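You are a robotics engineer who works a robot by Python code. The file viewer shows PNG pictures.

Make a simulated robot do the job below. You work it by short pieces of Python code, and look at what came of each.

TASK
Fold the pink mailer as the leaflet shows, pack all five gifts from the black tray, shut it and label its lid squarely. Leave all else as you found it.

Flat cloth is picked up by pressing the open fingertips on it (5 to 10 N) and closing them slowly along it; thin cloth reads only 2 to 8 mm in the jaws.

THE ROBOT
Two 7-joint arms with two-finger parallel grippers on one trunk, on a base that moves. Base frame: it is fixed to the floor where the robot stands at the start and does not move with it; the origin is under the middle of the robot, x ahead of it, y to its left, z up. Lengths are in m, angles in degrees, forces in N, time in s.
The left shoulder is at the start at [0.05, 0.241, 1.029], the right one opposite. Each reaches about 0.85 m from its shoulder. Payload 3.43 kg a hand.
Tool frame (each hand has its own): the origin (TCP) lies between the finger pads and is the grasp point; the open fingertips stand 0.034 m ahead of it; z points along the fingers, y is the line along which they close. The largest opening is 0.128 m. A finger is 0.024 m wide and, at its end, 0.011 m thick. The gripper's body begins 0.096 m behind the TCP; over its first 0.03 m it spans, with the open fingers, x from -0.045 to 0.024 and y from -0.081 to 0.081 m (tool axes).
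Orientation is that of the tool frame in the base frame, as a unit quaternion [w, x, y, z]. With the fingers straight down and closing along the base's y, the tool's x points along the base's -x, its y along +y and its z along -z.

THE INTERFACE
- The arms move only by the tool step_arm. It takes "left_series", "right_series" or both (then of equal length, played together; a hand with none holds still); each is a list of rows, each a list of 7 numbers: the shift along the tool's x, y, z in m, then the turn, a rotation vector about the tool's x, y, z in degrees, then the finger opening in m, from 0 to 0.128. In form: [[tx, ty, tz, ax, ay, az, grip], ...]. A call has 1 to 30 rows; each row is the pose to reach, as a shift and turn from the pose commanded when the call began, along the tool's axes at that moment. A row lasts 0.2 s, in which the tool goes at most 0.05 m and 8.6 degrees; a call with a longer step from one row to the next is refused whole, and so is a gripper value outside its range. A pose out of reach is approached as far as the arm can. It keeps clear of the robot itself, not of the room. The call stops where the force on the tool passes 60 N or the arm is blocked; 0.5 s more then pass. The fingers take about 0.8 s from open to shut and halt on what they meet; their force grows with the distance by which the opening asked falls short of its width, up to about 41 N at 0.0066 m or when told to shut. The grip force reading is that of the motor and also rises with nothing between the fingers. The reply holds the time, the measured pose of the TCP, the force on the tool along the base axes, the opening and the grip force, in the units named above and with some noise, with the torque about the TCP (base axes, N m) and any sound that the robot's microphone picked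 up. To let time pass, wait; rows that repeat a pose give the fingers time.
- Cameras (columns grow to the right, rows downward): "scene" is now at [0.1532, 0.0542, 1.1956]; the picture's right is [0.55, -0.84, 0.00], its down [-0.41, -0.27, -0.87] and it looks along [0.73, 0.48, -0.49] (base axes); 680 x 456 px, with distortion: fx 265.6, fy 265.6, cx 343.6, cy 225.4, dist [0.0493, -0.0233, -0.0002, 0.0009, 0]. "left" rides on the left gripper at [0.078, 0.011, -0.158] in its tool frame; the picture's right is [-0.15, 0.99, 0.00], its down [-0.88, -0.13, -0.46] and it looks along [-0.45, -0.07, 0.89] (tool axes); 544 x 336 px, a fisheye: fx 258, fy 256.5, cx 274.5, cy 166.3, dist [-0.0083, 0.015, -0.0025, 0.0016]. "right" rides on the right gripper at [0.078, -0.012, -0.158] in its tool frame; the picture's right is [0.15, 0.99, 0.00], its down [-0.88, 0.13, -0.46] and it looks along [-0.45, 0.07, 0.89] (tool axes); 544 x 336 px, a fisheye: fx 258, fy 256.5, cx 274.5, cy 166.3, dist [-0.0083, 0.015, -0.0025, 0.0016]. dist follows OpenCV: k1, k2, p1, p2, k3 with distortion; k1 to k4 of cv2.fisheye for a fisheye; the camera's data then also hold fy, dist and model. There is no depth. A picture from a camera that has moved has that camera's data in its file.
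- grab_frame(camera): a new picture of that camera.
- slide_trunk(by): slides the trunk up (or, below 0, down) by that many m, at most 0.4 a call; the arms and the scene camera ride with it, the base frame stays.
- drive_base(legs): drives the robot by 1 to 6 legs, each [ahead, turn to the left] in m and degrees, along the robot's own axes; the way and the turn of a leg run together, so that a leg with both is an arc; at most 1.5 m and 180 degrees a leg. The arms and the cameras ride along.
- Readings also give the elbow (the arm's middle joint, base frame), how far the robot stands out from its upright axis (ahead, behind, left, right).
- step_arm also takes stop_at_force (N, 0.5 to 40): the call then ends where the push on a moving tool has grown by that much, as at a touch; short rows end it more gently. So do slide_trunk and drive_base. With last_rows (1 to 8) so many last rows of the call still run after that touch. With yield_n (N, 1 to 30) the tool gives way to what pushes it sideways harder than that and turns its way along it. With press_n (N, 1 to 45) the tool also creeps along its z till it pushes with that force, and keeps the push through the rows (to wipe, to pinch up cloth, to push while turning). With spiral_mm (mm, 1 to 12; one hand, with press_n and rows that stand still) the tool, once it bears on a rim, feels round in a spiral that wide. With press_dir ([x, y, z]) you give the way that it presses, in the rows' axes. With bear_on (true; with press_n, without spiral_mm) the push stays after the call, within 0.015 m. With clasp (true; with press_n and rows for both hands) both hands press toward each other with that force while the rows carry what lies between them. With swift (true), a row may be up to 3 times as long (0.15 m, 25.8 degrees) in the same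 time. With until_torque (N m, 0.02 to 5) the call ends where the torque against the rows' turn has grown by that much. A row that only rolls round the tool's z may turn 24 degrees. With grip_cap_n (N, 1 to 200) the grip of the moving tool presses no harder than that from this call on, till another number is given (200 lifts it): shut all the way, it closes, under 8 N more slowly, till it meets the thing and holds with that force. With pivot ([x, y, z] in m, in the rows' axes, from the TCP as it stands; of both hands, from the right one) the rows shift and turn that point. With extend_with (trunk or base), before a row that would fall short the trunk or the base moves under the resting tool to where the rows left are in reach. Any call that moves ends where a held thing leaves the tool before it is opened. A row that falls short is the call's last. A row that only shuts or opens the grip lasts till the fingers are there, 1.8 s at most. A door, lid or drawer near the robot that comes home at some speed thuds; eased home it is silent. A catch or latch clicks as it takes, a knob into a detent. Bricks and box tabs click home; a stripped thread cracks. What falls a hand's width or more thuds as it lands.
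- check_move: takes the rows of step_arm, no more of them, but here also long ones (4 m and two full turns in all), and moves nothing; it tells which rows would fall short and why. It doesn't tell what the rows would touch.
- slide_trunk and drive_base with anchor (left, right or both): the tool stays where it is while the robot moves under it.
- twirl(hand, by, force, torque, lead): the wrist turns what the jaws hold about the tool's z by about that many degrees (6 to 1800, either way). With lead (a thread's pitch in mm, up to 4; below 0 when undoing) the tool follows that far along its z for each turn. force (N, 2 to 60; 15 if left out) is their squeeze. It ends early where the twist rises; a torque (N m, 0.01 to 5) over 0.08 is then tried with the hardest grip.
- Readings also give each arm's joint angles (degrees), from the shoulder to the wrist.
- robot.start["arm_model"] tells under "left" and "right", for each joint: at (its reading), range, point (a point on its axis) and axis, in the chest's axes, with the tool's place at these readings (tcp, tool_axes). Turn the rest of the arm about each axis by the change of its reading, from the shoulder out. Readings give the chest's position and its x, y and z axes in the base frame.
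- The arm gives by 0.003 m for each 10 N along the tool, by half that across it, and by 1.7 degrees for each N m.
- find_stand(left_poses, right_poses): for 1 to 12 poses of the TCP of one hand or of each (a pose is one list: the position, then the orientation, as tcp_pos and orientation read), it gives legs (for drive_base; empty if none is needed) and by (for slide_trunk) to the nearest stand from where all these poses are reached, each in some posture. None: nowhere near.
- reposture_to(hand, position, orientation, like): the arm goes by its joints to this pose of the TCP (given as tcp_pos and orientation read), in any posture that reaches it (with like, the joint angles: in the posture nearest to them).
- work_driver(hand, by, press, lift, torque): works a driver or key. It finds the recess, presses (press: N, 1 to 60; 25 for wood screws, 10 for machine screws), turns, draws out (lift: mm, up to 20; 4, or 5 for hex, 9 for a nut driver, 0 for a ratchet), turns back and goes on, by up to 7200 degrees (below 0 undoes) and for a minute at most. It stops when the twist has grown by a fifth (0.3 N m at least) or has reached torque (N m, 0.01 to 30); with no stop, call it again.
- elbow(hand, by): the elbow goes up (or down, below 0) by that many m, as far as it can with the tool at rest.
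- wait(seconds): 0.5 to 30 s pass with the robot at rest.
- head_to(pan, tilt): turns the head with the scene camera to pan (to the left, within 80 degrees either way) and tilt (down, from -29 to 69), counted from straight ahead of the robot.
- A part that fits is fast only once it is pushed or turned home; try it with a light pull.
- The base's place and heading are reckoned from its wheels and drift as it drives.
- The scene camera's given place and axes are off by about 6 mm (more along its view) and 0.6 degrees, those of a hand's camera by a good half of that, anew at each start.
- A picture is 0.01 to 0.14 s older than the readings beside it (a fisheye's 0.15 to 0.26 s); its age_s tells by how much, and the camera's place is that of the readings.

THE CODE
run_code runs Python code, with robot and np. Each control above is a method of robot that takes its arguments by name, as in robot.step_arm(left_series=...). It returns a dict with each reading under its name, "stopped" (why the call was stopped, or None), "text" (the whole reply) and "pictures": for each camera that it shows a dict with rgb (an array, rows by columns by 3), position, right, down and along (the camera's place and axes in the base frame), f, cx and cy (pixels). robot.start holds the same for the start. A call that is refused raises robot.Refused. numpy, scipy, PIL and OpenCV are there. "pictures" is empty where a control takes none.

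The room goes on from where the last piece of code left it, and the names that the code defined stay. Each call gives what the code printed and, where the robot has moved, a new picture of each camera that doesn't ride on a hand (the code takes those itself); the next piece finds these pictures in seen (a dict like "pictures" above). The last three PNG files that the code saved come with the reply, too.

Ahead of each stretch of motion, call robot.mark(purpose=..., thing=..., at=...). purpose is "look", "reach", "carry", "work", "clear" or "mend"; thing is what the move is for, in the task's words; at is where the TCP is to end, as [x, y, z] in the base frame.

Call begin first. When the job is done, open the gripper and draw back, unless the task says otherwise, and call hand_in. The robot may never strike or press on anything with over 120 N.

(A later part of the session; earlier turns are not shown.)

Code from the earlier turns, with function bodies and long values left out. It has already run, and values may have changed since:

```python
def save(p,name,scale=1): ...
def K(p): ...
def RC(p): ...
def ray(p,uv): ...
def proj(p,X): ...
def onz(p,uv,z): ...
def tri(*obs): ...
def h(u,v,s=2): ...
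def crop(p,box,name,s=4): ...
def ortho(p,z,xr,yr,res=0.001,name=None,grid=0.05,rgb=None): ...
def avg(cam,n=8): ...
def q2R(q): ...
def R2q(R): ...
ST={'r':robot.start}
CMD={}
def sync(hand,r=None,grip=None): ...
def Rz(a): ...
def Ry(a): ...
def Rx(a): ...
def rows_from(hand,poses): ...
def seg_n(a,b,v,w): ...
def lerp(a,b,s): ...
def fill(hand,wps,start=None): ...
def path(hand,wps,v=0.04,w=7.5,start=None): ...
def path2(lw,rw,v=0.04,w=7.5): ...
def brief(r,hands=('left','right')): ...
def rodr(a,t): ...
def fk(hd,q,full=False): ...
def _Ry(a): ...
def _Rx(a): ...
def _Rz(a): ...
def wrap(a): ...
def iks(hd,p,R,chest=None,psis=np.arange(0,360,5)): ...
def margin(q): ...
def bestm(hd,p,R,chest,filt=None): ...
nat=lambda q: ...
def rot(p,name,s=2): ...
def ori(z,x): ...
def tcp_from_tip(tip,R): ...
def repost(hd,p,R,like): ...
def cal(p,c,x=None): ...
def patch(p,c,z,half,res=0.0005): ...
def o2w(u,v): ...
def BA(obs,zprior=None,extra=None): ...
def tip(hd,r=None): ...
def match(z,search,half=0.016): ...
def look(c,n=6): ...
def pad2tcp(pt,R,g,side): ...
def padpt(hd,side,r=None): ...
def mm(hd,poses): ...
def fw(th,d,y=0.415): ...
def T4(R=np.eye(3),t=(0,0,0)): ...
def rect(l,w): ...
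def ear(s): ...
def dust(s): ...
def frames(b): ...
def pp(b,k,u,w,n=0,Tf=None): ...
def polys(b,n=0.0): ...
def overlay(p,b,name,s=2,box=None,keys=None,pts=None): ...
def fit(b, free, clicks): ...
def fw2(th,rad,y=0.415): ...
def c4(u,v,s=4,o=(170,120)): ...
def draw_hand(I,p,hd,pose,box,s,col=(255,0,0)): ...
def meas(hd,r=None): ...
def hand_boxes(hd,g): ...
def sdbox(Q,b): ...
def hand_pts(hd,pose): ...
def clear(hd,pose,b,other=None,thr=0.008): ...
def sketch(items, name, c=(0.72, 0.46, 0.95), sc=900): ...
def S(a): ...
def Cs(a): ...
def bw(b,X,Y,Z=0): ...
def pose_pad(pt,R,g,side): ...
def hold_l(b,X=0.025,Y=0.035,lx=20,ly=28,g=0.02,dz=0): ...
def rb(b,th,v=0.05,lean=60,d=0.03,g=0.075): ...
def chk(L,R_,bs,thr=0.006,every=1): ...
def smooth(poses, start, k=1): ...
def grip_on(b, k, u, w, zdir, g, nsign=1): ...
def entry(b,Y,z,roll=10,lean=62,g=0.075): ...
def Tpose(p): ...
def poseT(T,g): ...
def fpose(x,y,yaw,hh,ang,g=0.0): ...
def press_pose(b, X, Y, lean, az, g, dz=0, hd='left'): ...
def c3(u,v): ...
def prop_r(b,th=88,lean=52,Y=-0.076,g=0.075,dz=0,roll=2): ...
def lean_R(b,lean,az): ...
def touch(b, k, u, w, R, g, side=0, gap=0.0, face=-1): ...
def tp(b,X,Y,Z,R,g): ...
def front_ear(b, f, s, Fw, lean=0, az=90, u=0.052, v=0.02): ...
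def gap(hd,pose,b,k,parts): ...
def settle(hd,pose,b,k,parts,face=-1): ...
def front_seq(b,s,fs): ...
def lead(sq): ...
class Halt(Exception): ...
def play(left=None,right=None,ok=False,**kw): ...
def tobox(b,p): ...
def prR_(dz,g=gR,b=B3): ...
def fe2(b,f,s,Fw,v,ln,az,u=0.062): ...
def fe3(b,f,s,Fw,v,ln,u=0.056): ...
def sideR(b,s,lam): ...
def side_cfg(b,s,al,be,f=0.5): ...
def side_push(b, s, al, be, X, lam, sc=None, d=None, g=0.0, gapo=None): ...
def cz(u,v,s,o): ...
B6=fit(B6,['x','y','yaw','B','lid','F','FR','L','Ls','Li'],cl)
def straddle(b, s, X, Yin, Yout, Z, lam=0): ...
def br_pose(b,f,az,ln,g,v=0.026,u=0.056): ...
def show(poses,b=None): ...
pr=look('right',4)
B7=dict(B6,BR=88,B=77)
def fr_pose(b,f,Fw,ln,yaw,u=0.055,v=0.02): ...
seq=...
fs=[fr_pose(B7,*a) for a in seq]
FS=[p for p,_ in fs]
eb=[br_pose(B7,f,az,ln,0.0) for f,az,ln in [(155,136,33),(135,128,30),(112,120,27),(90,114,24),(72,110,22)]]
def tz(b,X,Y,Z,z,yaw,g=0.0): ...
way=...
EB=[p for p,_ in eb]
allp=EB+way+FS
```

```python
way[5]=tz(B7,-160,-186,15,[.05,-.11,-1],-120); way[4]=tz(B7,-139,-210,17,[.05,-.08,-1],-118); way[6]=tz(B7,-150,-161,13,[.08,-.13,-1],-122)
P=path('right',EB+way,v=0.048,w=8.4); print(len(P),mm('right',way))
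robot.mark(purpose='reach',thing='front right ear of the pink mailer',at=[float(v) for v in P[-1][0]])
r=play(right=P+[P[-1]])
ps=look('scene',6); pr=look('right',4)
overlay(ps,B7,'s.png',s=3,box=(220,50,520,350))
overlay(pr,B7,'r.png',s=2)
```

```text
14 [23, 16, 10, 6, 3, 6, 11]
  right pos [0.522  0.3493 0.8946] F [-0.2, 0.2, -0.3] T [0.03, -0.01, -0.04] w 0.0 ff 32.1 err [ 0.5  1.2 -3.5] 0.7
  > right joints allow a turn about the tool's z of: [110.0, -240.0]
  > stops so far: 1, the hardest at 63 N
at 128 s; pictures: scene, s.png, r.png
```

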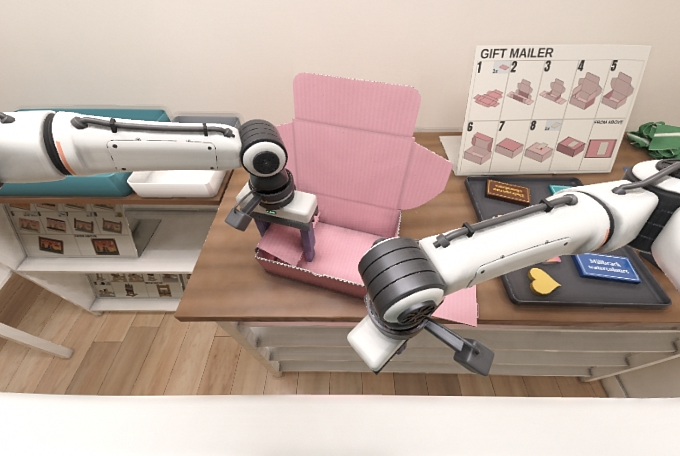

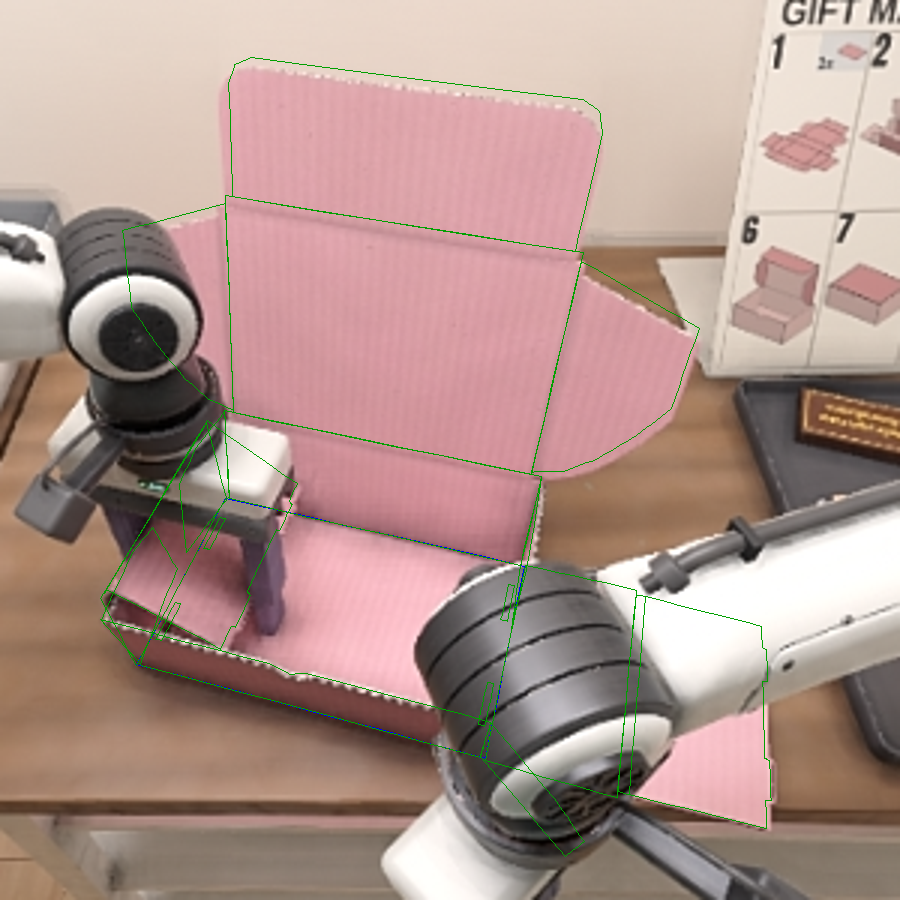

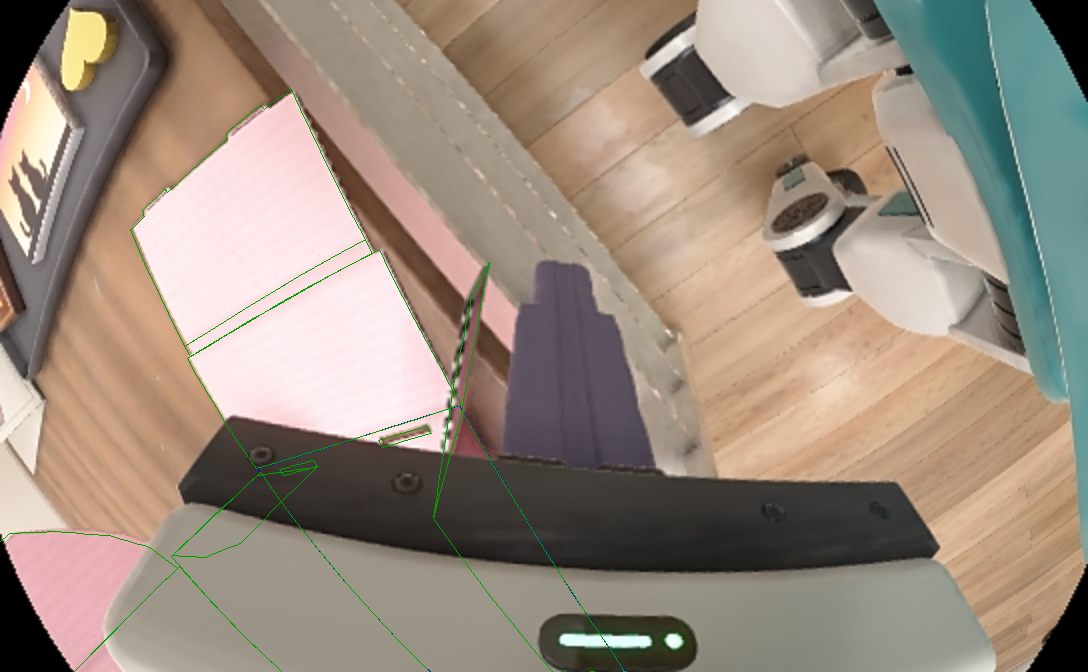

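```python
robot.mark(purpose='work',thing='front right ear of the pink mailer',at=[float(v) for v in FS[-1][0]])
P=path('right',FS[:5],v=0.048,w=8.4); print(len(P))
r=play(right=P)
pr=look('right',4)
overlay(pr,fs[4][1],'r.png',s=2)
```

```text
7
  right pos [0.591  0.3029 0.9051] F [-0.7, 0.0, -0.7] T [-0.04, 0.03, -0.02] w 0.0 ff 32.0 err [-0.2 -2.5 -0.4] 0.4
  > right joints allow a turn about the tool's z of: [170.0, -220.0]
  > stops so far: 1, the hardest at 63 N
at 129 s; pictures: scene, r.png
```

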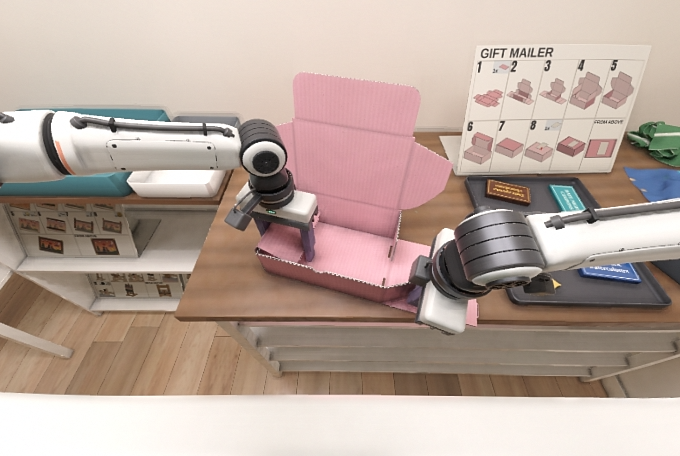

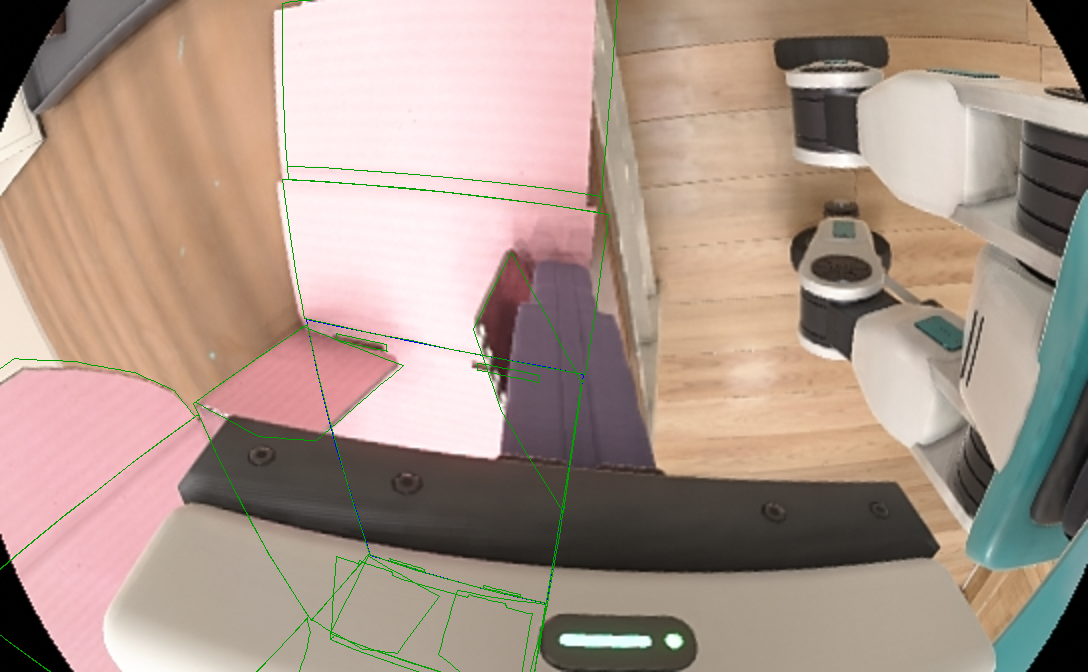

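```python
P=path('right',FS[5:],v=0.048,w=8.4); print(len(P))
r=play(right=P+[P[-1]])
pr=look('right',4); ps=look('scene',6)
overlay(pr,fs[-1][1],'r.png',s=2)
overlay(ps,fs[-1][1],'s.png',s=3,box=(220,50,520,350))
```

```text
9
  right pos [0.6323 0.4087 0.9084] F [0.5, 0.5, 1.2] T [-0.03, 0.02, 0.0] w 0.0 ff 32.4 err [-1.2 -1.1 -1. ] 0.3
  > right joints allow a turn about the tool's z of: [160.0, -180.0]
  > stops so far: 1, the hardest at 63 N
at 132 s; pictures: scene, r.png, s.png
```

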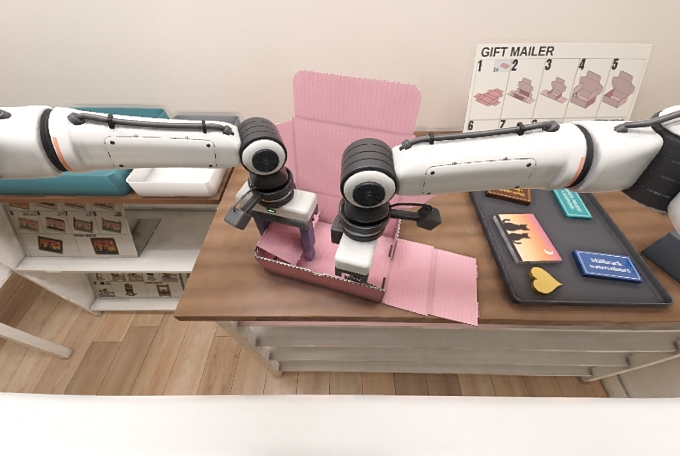

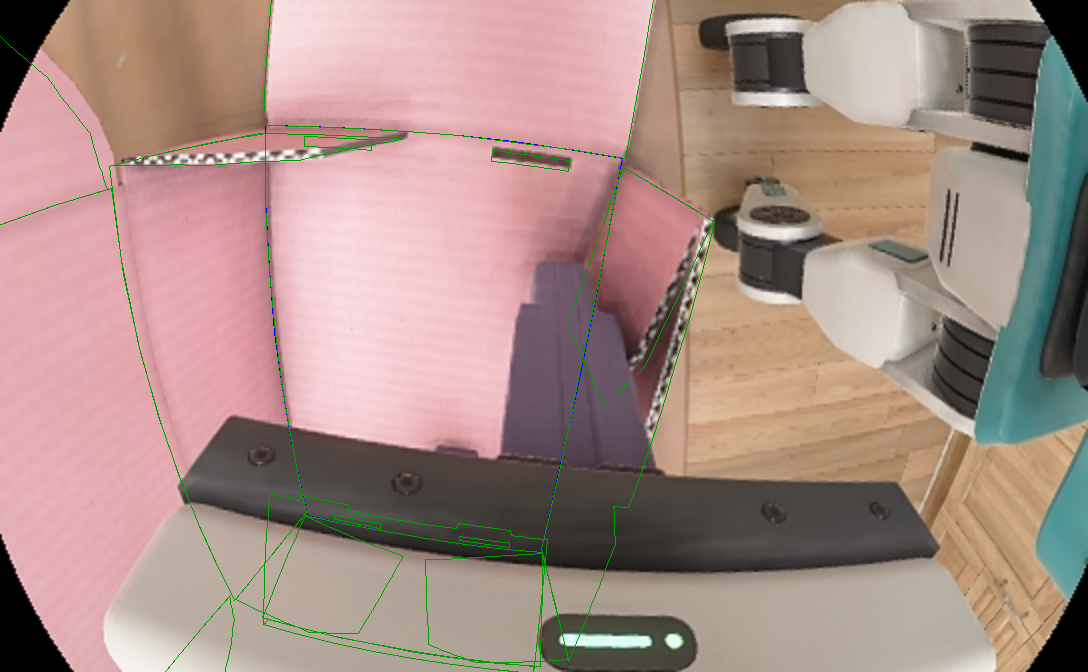

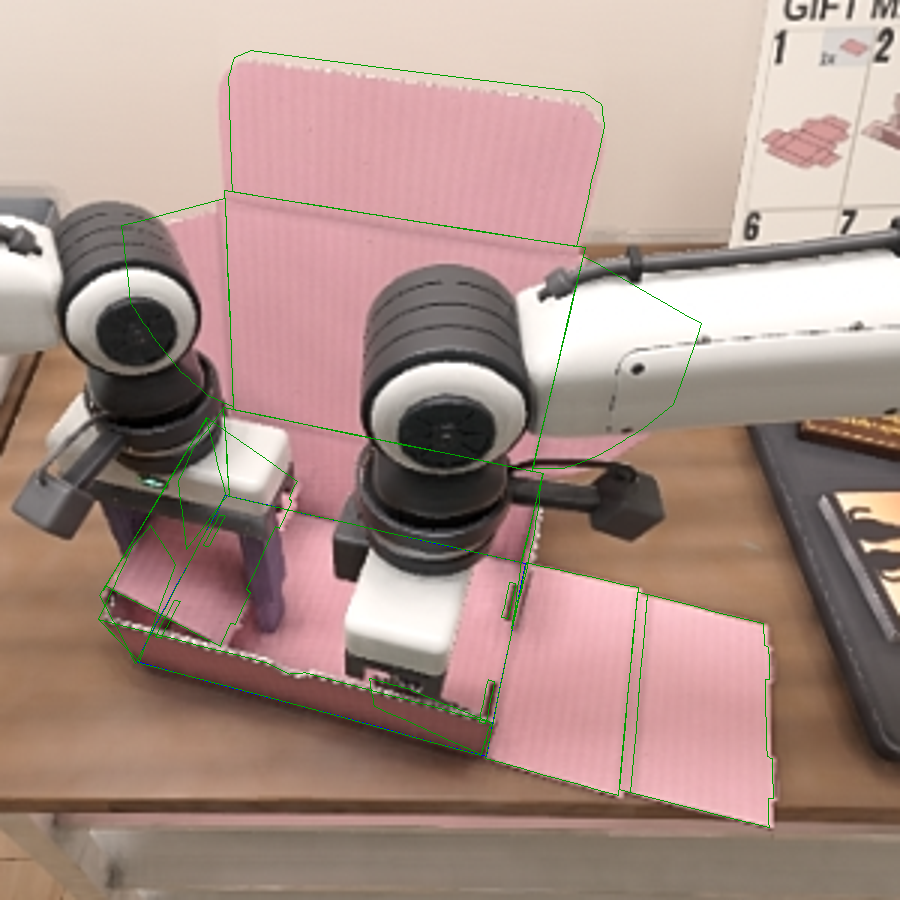

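```python
B8=dict(B7,FR=86,F=81,B=76)
RV=Rz(B8['yaw'])@ori([0,0,-1],[0,-1,0])
def vt(X,Y,Z,g,b=None,R=None): return tp(b or B8,X/1000,Y/1000,Z/1000,RV if R is None else R,g)
W=[vt(-46,-77,32,0),vt(-33,-95,42,0),vt(-27,-118,54,0),vt(-28,-138,70,0),vt(-22,-140,98,0.0),vt(-8,-128,108,0.035),vt(2,-121,106,0.07),vt(3,-120,102,0.09)]
cf=[dict(B8,FR=f) for f in (155,133,108,86,86,86,86,86)]
chk(None,W,cf,thr=0.007); print(mm('right',W))
```

```text
0 L {} R {'f+1/FR': 0.5, 'f+2/FR': 0.6}
1 L {} R {'f+1/FR': 0.8, 'f+2/FR': 0.4}
2 L {} R {'f+1/FR': 1.6, 'f+2/FR': 2.8, 'f-1/FR': 4.9}
3 L {} R {'f+1/FR': 1.1, 'f-1/FR': 0.4}
8 rows; every row is in reach
[36, 35, 32, 29, 30, 34, 33, 33]
at 132 s; pictures: scene
```

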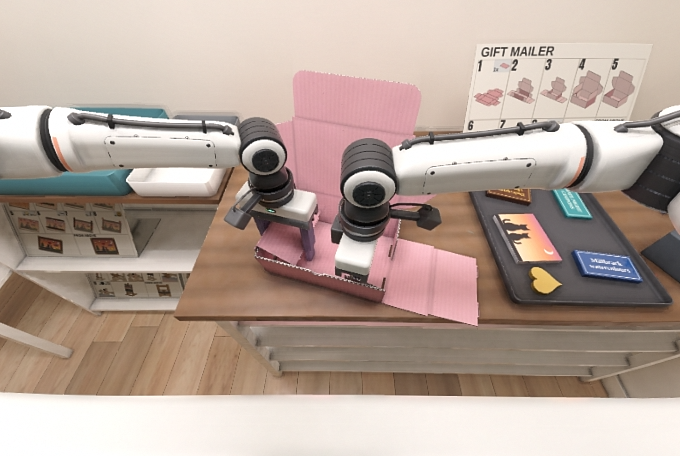

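```python
robot.mark(purpose='reach',thing='top edges of the two right ears',at=[float(v) for v in W[-1][0]])
r=play(right=W+[W[-1]])
pr=look('right',4); ps=look('scene',6); pl=look('left',4)
overlay(pr,B8,'r.png',s=2)
overlay(ps,B8,'s.png',s=3,box=(220,50,520,350))
overlay(pl,B8,'l.png',s=2)
```

```text
right pos [0.6818 0.343  0.9862] F [0.1, 0.5, 0.4] T [0.03, 0.0, -0.04] w 0.0899 ff 0.0 err [ 0.5  1.1 -1.3] 0.4
  > right joints allow a turn about the tool's z of: [170.0, -170.0]
  > stops so far: 1, the hardest at 63 N
at 134 s; pictures: scene, r.png, s.png, l.png
```

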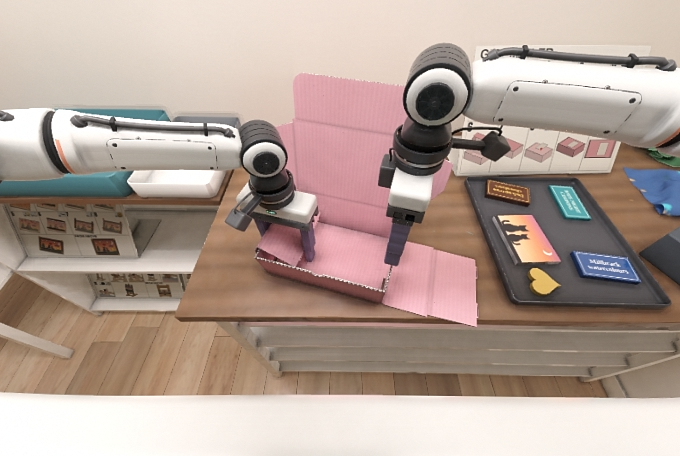

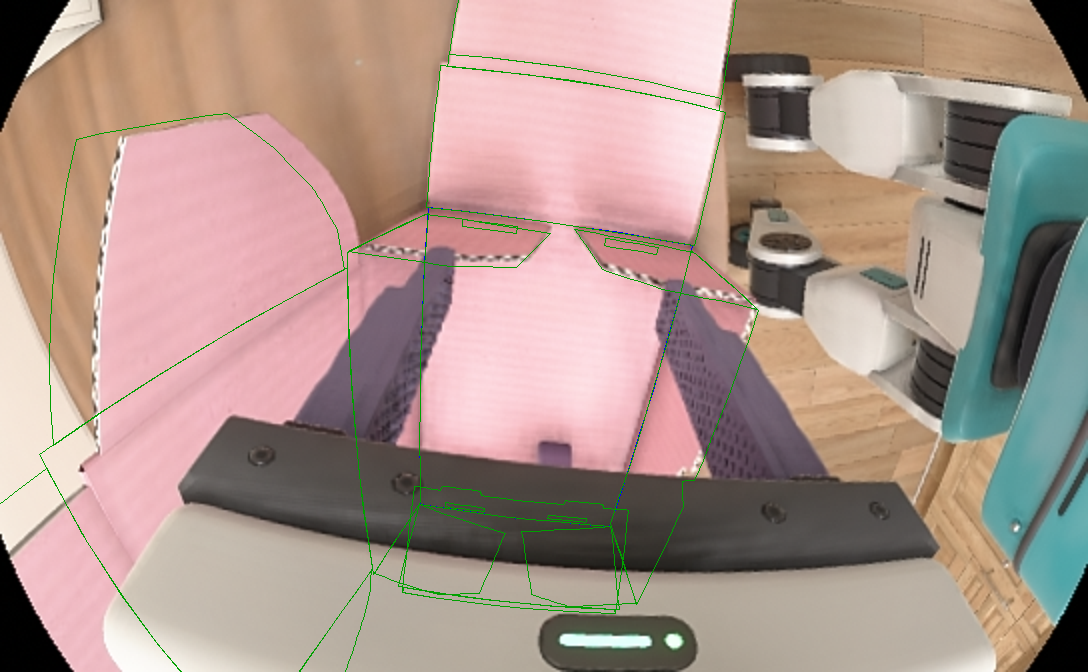

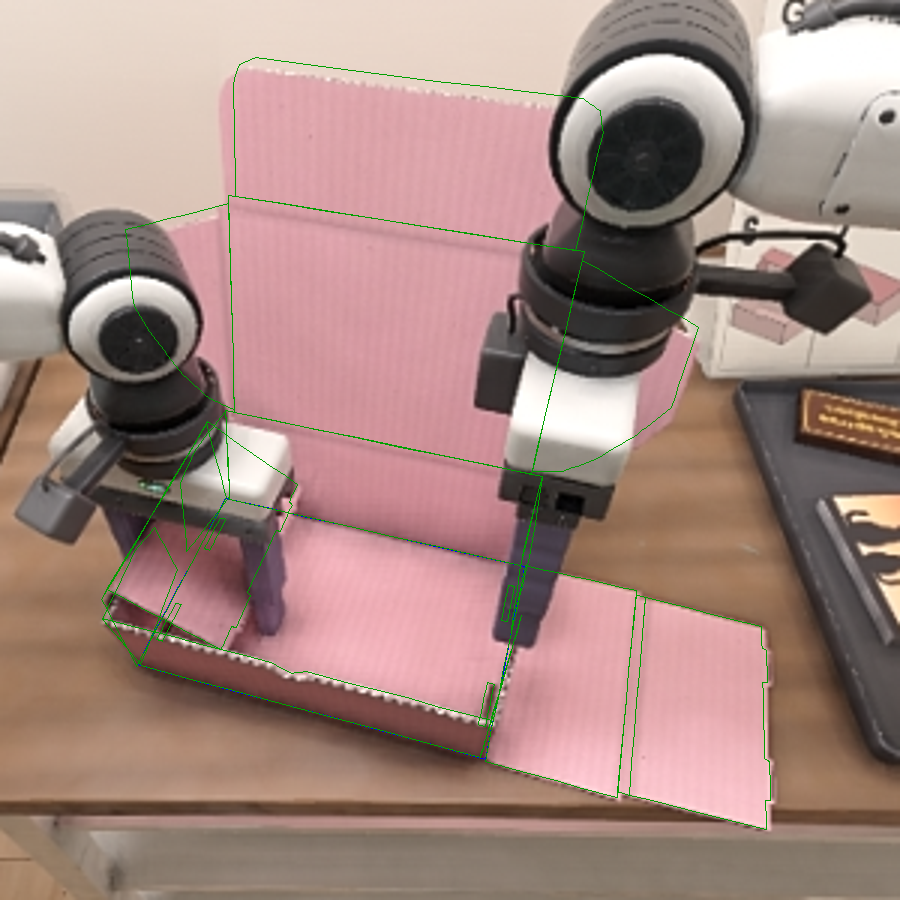

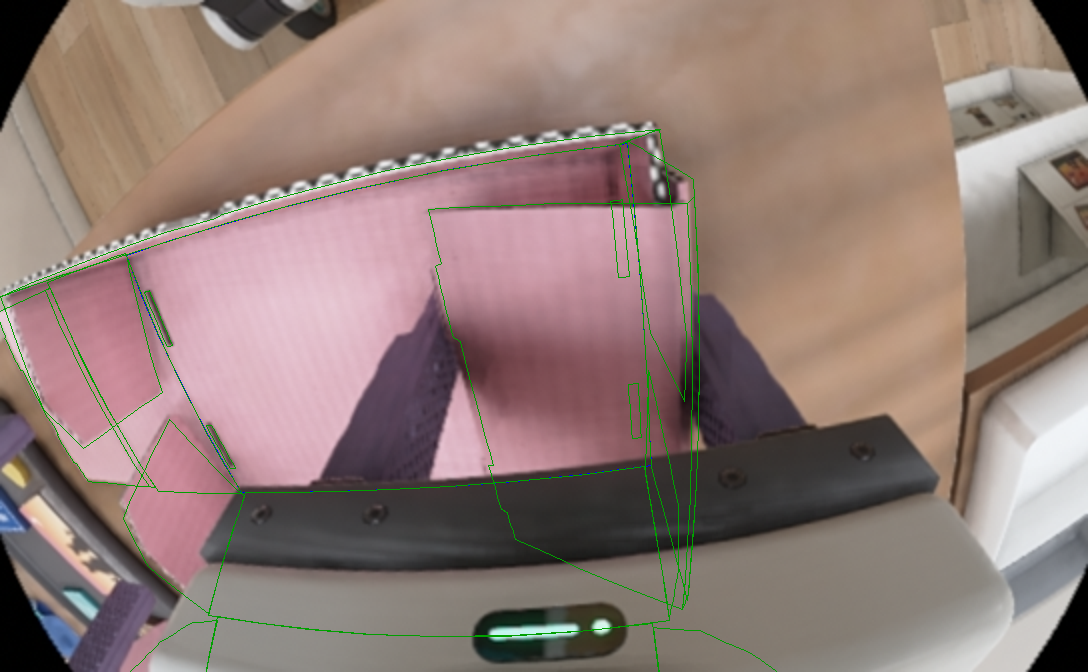

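```python
cl=[(pr,('DR',0.075,0.068),h(267,114)),(pr,('DR',0.075,0.121),h(123,137)),(pr,('B',0.083,-0.1195),h(360,244)),(pr,('BR',0.05,0.078),h(527,259)),(pr,('BR',0.075,0.003),h(551,231)),
    (pr,('FR',0.05,-0.078),h(603,265)),(pr,('F',0.083,0.1195),h(754,305)),(pr,('FR',0.075,-0.003),h(574,229)),(pr,('R',0.083,0.0805),h(441,65)),(pr,('R',0.083,-0.0805),h(724,111))]
B9=fit(B8,['B','lid','F','BR','FR'],cl)
overlay(pr,B9,'r.png',s=4,box=(130,50,420,200))
overlay(ps,B9,'s.png',s=3,box=(220,50,520,350))
```

```text
{'B': np.float64(82.708), 'lid': np.float64(-2.1737), 'F': np.float64(97.7712), 'BR': np.float64(87.3623), 'FR': np.float64(89.1709)} res [ 0.2  1.   6.5 25.8  2.   5.9 20.5  2.5  0.6  0.8]
at 134 s; pictures: r.png, s.png
```

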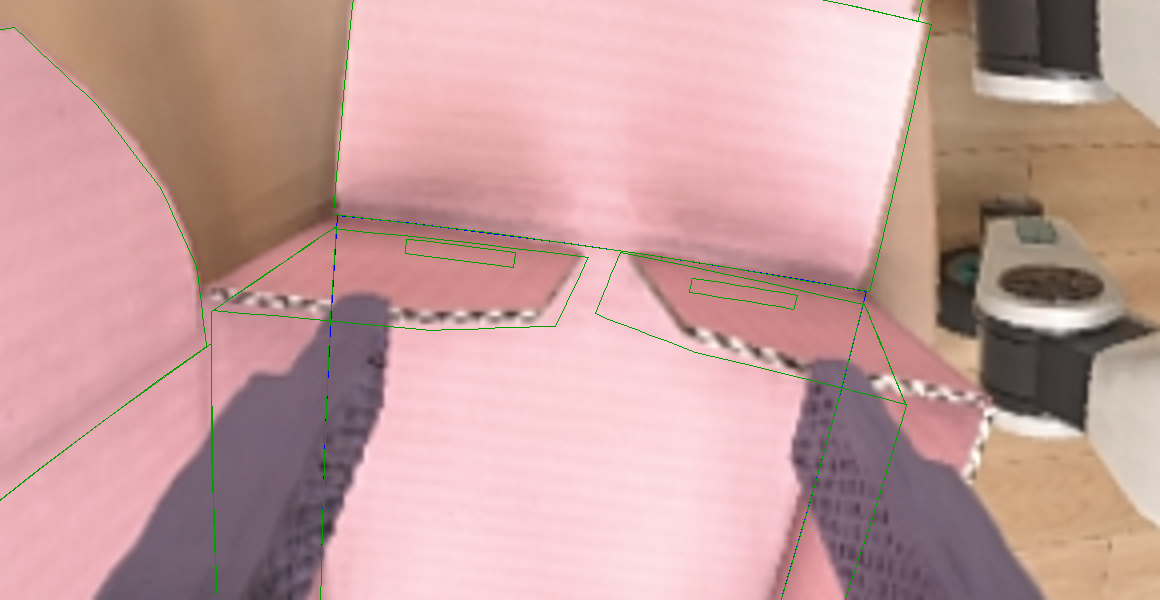

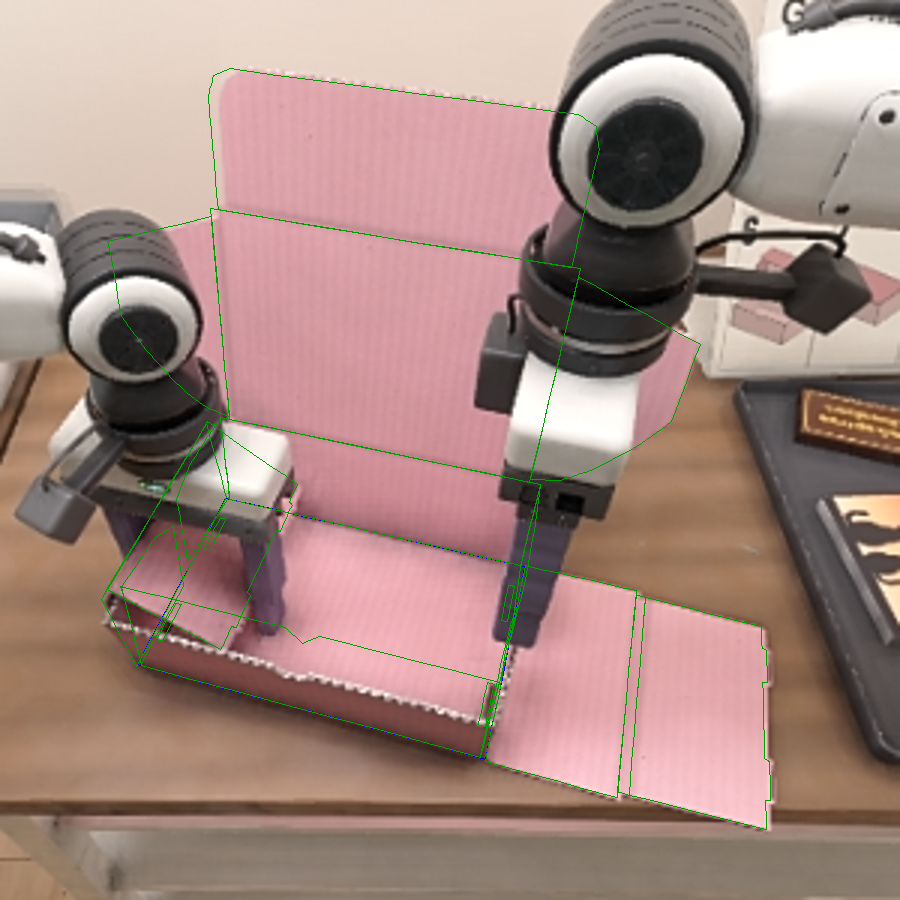

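```python
o=(220,50)
cl=[(pr,('DR',0.075,0.068),h(267,114)),(pr,('DR',0.075,0.121),h(123,137)),(pr,('B',0.083,-0.1195),h(360,244)),(pr,('BR',0.075,0.065),h(527,259)),(pr,('BR',0.075,0.003),h(551,226)),
    (pr,('FR',0.075,-0.065),h(603,265)),(pr,('F',0.083,0.1195),h(754,303)),(pr,('FR',0.075,-0.003),h(574,227)),(pr,('R',0.083,0.0805),h(441,65)),(pr,('R',0.083,-0.0805),h(724,111)),
    (ps,('lid',0.154,0.112),cz(220,205,3,o)),(ps,('F',0.083,0.1195),cz(491,722,3,o)),(ps,('F',0.083,-0.1195),cz(106,623,3,o))]
B9=fit(B8,['B','lid','F','BR','FR','DR'],cl)
overlay(pr,B9,'r.png',s=4,box=(130,50,420,200))
for k,u,w in [('FR',0.045,-0.0784),('BR',0.048,0.078)]: print(k,np.round(tobox(B9,pp(B9,k,u,w))*1000,1))
```

```text
{'B': np.float64(79.4281), 'lid': np.float64(0.6753), 'F': np.float64(81.3787), 'BR': np.float64(85.4576), 'FR': np.float64(84.6306), 'DR': np.float64(4.2099)} res [0.2 1.5 5.4 0.5 1.  0.5 4.  0.7 0.6 0.8 1.8 0.8 2.1]
FR [ -46.8 -123.7   84.2]
BR [  46.6 -123.3   85.5]
at 134 s; pictures: r.png
```

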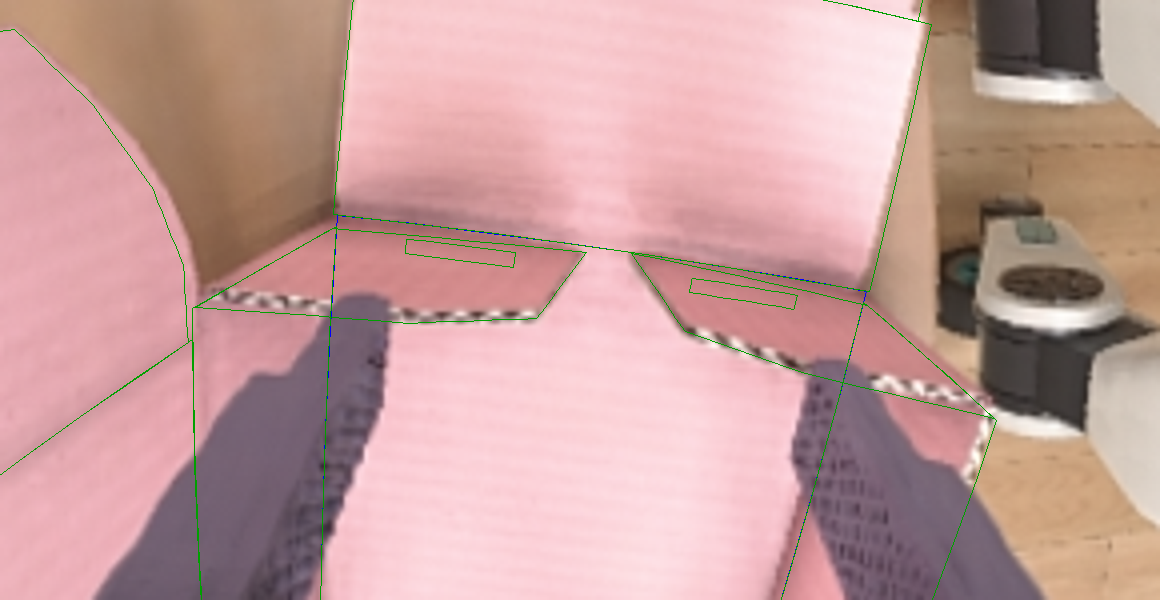

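```python
B9=dict(B9)
W=[vt(0,-123,93,0.085),vt(0,-123,85,0.084),vt(0,-123,80,0.077),vt(0,-123,76,0.068),vt(0,-123,73,0.060),vt(0,-123,71,0.056)]
chk(None,W[:1]+[vt(0,-123,79,0.056)],[B9,dict(B9,B=90,F=90,lid=0)],thr=0.012)
robot.mark(purpose='work',thing='press the right ears down to stand the long walls up',at=[float(v) for v in W[-1][0]])
r=play(right=W+[W[-1]]*2); brief(r,('left',))
print(np.round(tobox(B9,tip('right'))*1000,1))
pr=look('right',4); ps=look('scene',6); pl=look('left',4)
B10=dict(B9,B=90,F=90,lid=-2)
overlay(pr,B10,'r.png',s=2)
overlay(ps,B10,'s.png',s=3,box=(220,50,520,350))
overlay(pl,B10,'l.png',s=2)
```

```text
0 L {} R {'f+1/FR': 7.0, 'f-1/BR': 5.7}
1 L {} R {'f+1/FR': -1.3, 'f-1/BR': -1.3, 'body/lid': 9.8, 'body/DR': 7.2, 'body/T': 9.8}
2 rows; every row is in reach
  right pos [0.68   0.3407 0.9652] F [0.8, -0.9, 22.5] T [-0.04, -0.09, -0.02] w 0.0555 ff 0.0 err [2.3 0.9 8.7] 1.3
  > left_mean force: [0.05, 4.92, 19.92]
  > right_mean force: [-0.04, -1.7, 23.33]
  > right joints allow a turn about the tool's z of: [170.0, -170.0]
  > stops so far: 1, the hardest at 63 N
  left pos [0.7117 0.5502 0.8869] F [0.1, 4.1, 20.1] T [-0.61, 0.33, -0.12] w 0.0753 ff 0.2 err [ 1.2 -2.  11.1] 1.2
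  > left_mean force: [0.05, 4.92, 19.92]
  > right_mean force: [-0.04, -1.7, 23.33]
  > right joints allow a turn about the tool's z of: [170.0, -170.0]
  > stops so far: 1, the hardest at 63 N
[   2.7 -121.3   79.7]
at 135 s; pictures: scene, r.png, s.png, l.png
```

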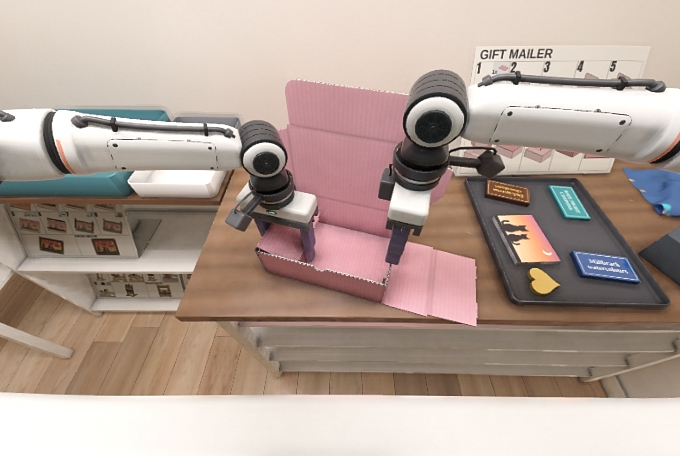

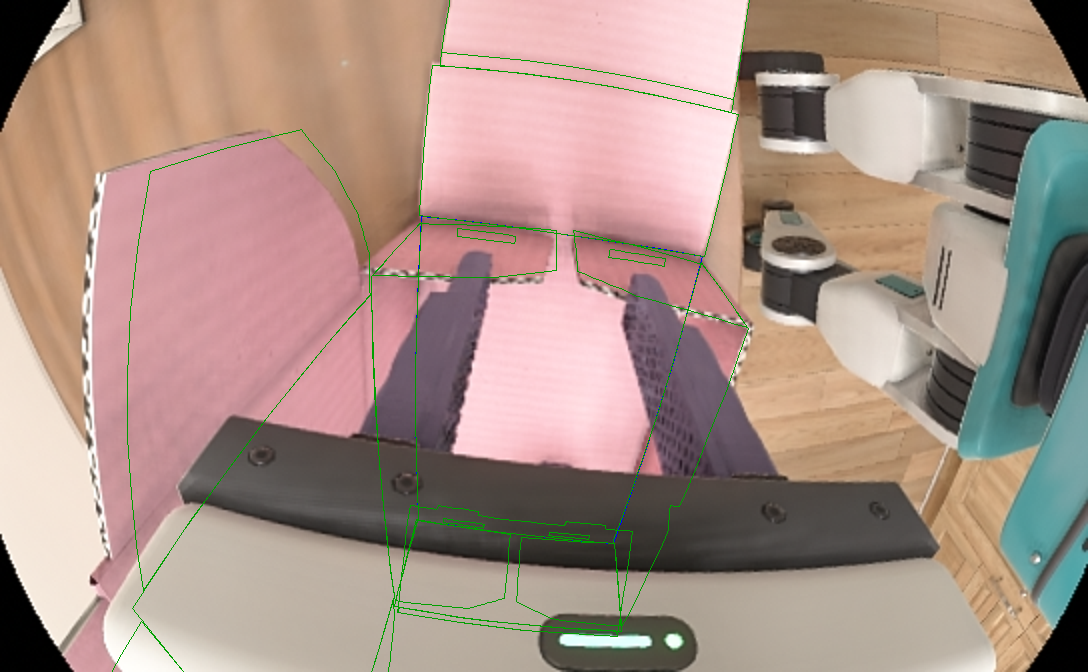

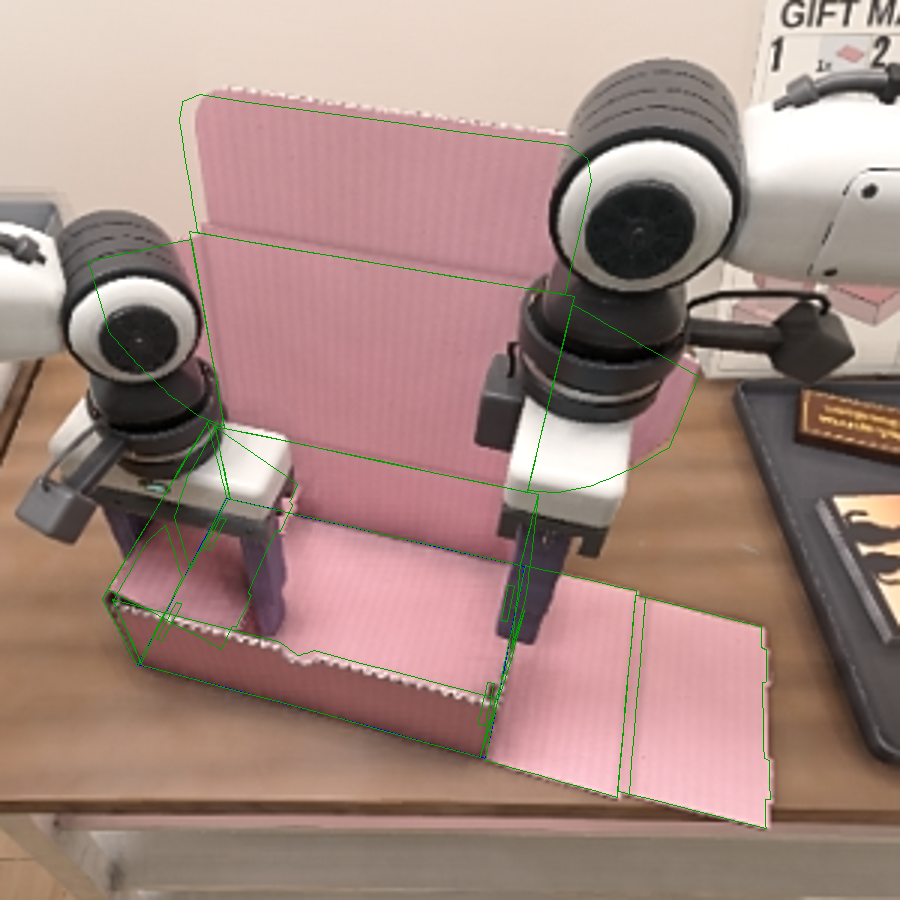

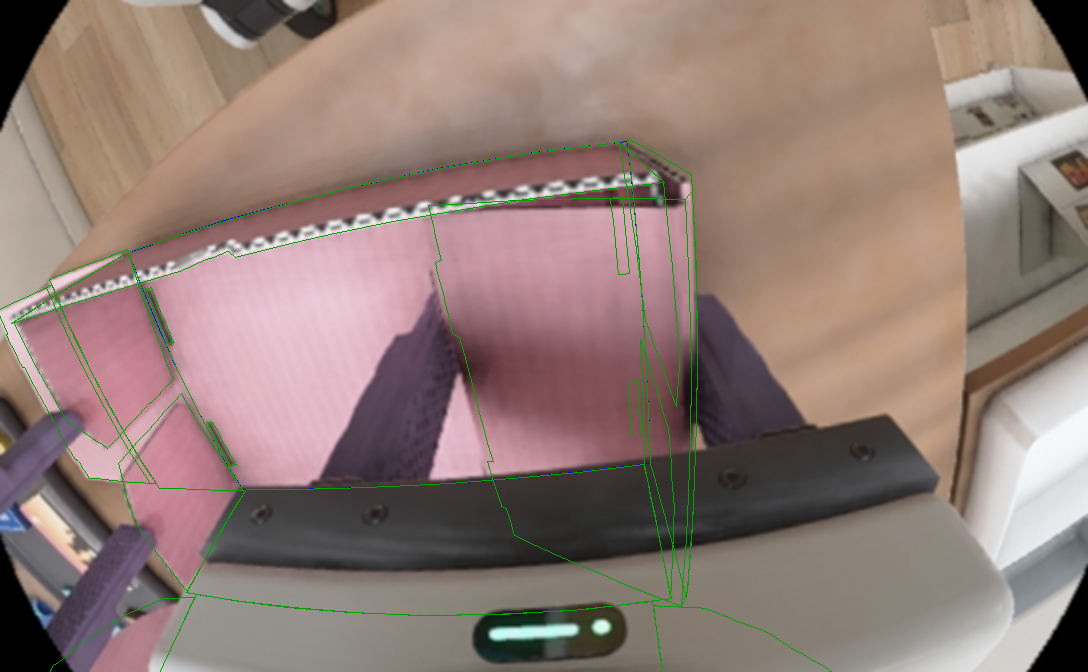

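```python
B10=dict(B9,B=88,F=88.5,lid=-3,FR=89,BR=89)
sch=[(0.053,0.1285,0.008),(0.053,0.1275,0.028),(0.057,0.1265,0.024),(0.063,0.126,0.018),(0.070,0.1255,0.013),(0.078,0.125,0.011),(0.086,0.125,0.011),(0.094,0.125,0.011)]
Lr=[straddle(B10,1,-0.025,yi,yo,z,0) for yi,yo,z in sch]
robot.mark(purpose='work',thing='roll the left inner wall over',at=[float(v) for v in Lr[-1][0]])
r=play(left=Lr+[Lr[-1]]*2); brief(r,('right',))
print(np.round(tobox(B10,padpt('left',-1))*1000,1),np.round(tobox(B10,padpt('left',1))*1000,1))
ps=look('scene',6); pl=look('left',4)
B11=dict(B10,L=90,Ls=75,Li=88)
overlay(ps,B11,'s.png',s=4,box=(220,150,420,320))
overlay(pl,B11,'l.png',s=2)
```

```text
left pos [0.7146 0.5642 0.8974] F [-1.0, -10.0, -1.6] T [0.02, 0.01, 0.08] w 0.0695 ff 22.3 err [-1.  -6.3  0.9] 0.3
  > left_mean force: [-0.24, -9.39, -2.0]
  > right_mean force: [-1.69, 1.94, 22.7]
  > left joints allow a turn about the tool's z of: [220.0, -120.0]
  > stops so far: 1, the hardest at 63 N
  right pos [0.6799 0.3407 0.965 ] F [-1.9, 1.9, 21.3] T [0.04, -0.17, 0.02] w 0.0565 ff 0.1 err [2.2 0.9 8.5] 1.0
  > left_mean force: [-0.24, -9.39, -2.0]
  > right_mean force: [-1.69, 1.94, 22.7]
  > left joints allow a turn about the tool's z of: [220.0, -120.0]
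  > stops so far: 1, the hardest at 63 N
[-24.3  68.2  12. ] [-24.4 137.7  11.8]
at 137 s; pictures: scene, s.png, l.png
```

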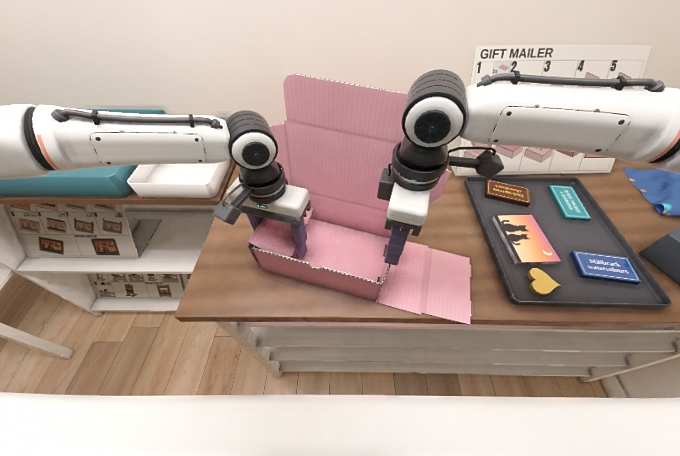

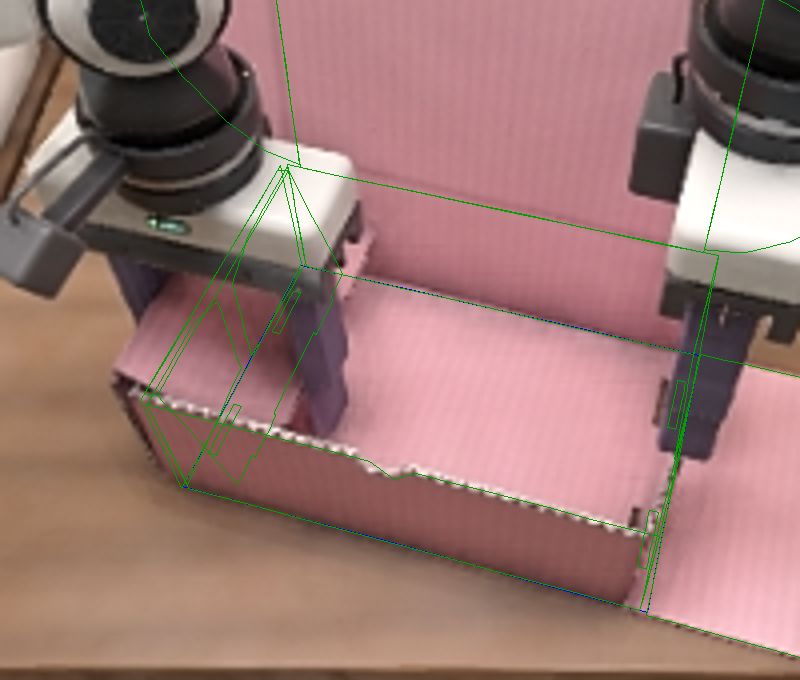

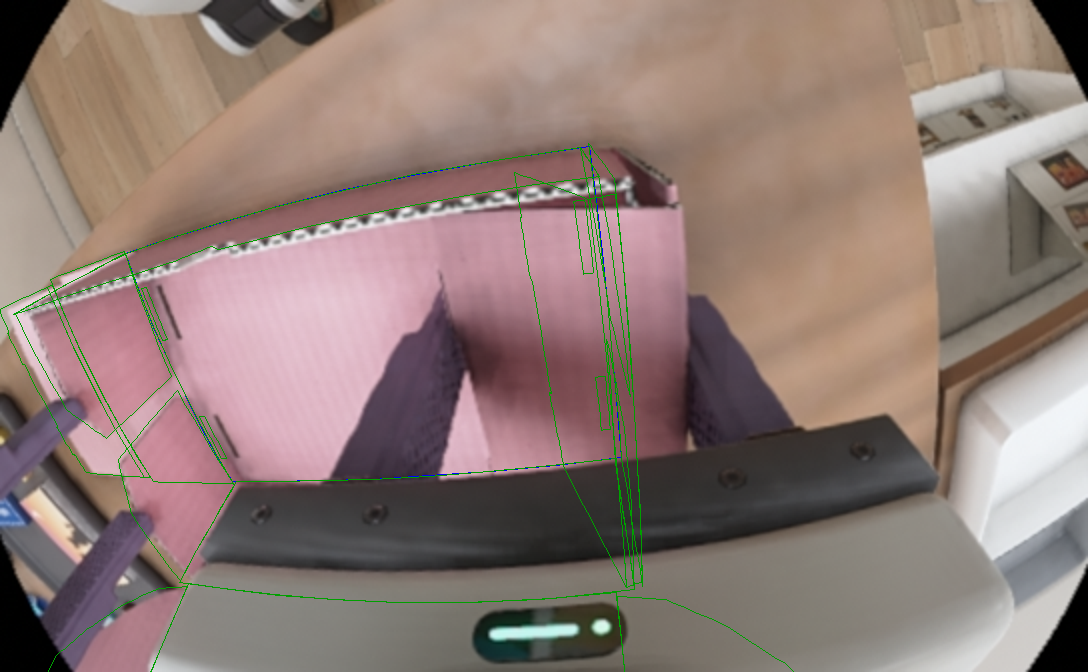

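```python
pl=look('left',12); ps=look('scene',12); pr=look('right',6)
overlay(pl,None,'l.png',s=9,box=(270,55,380,135))
overlay(ps,None,'s.png',s=12,box=(238,200,328,280))
overlay(pr,B10,'r.png',s=2)
print(np.round(tobox(B10,pl['position'])*1000))
```

```text
[-103.  111.  206.]
at 137 s; pictures: l.png, s.png, r.png
```

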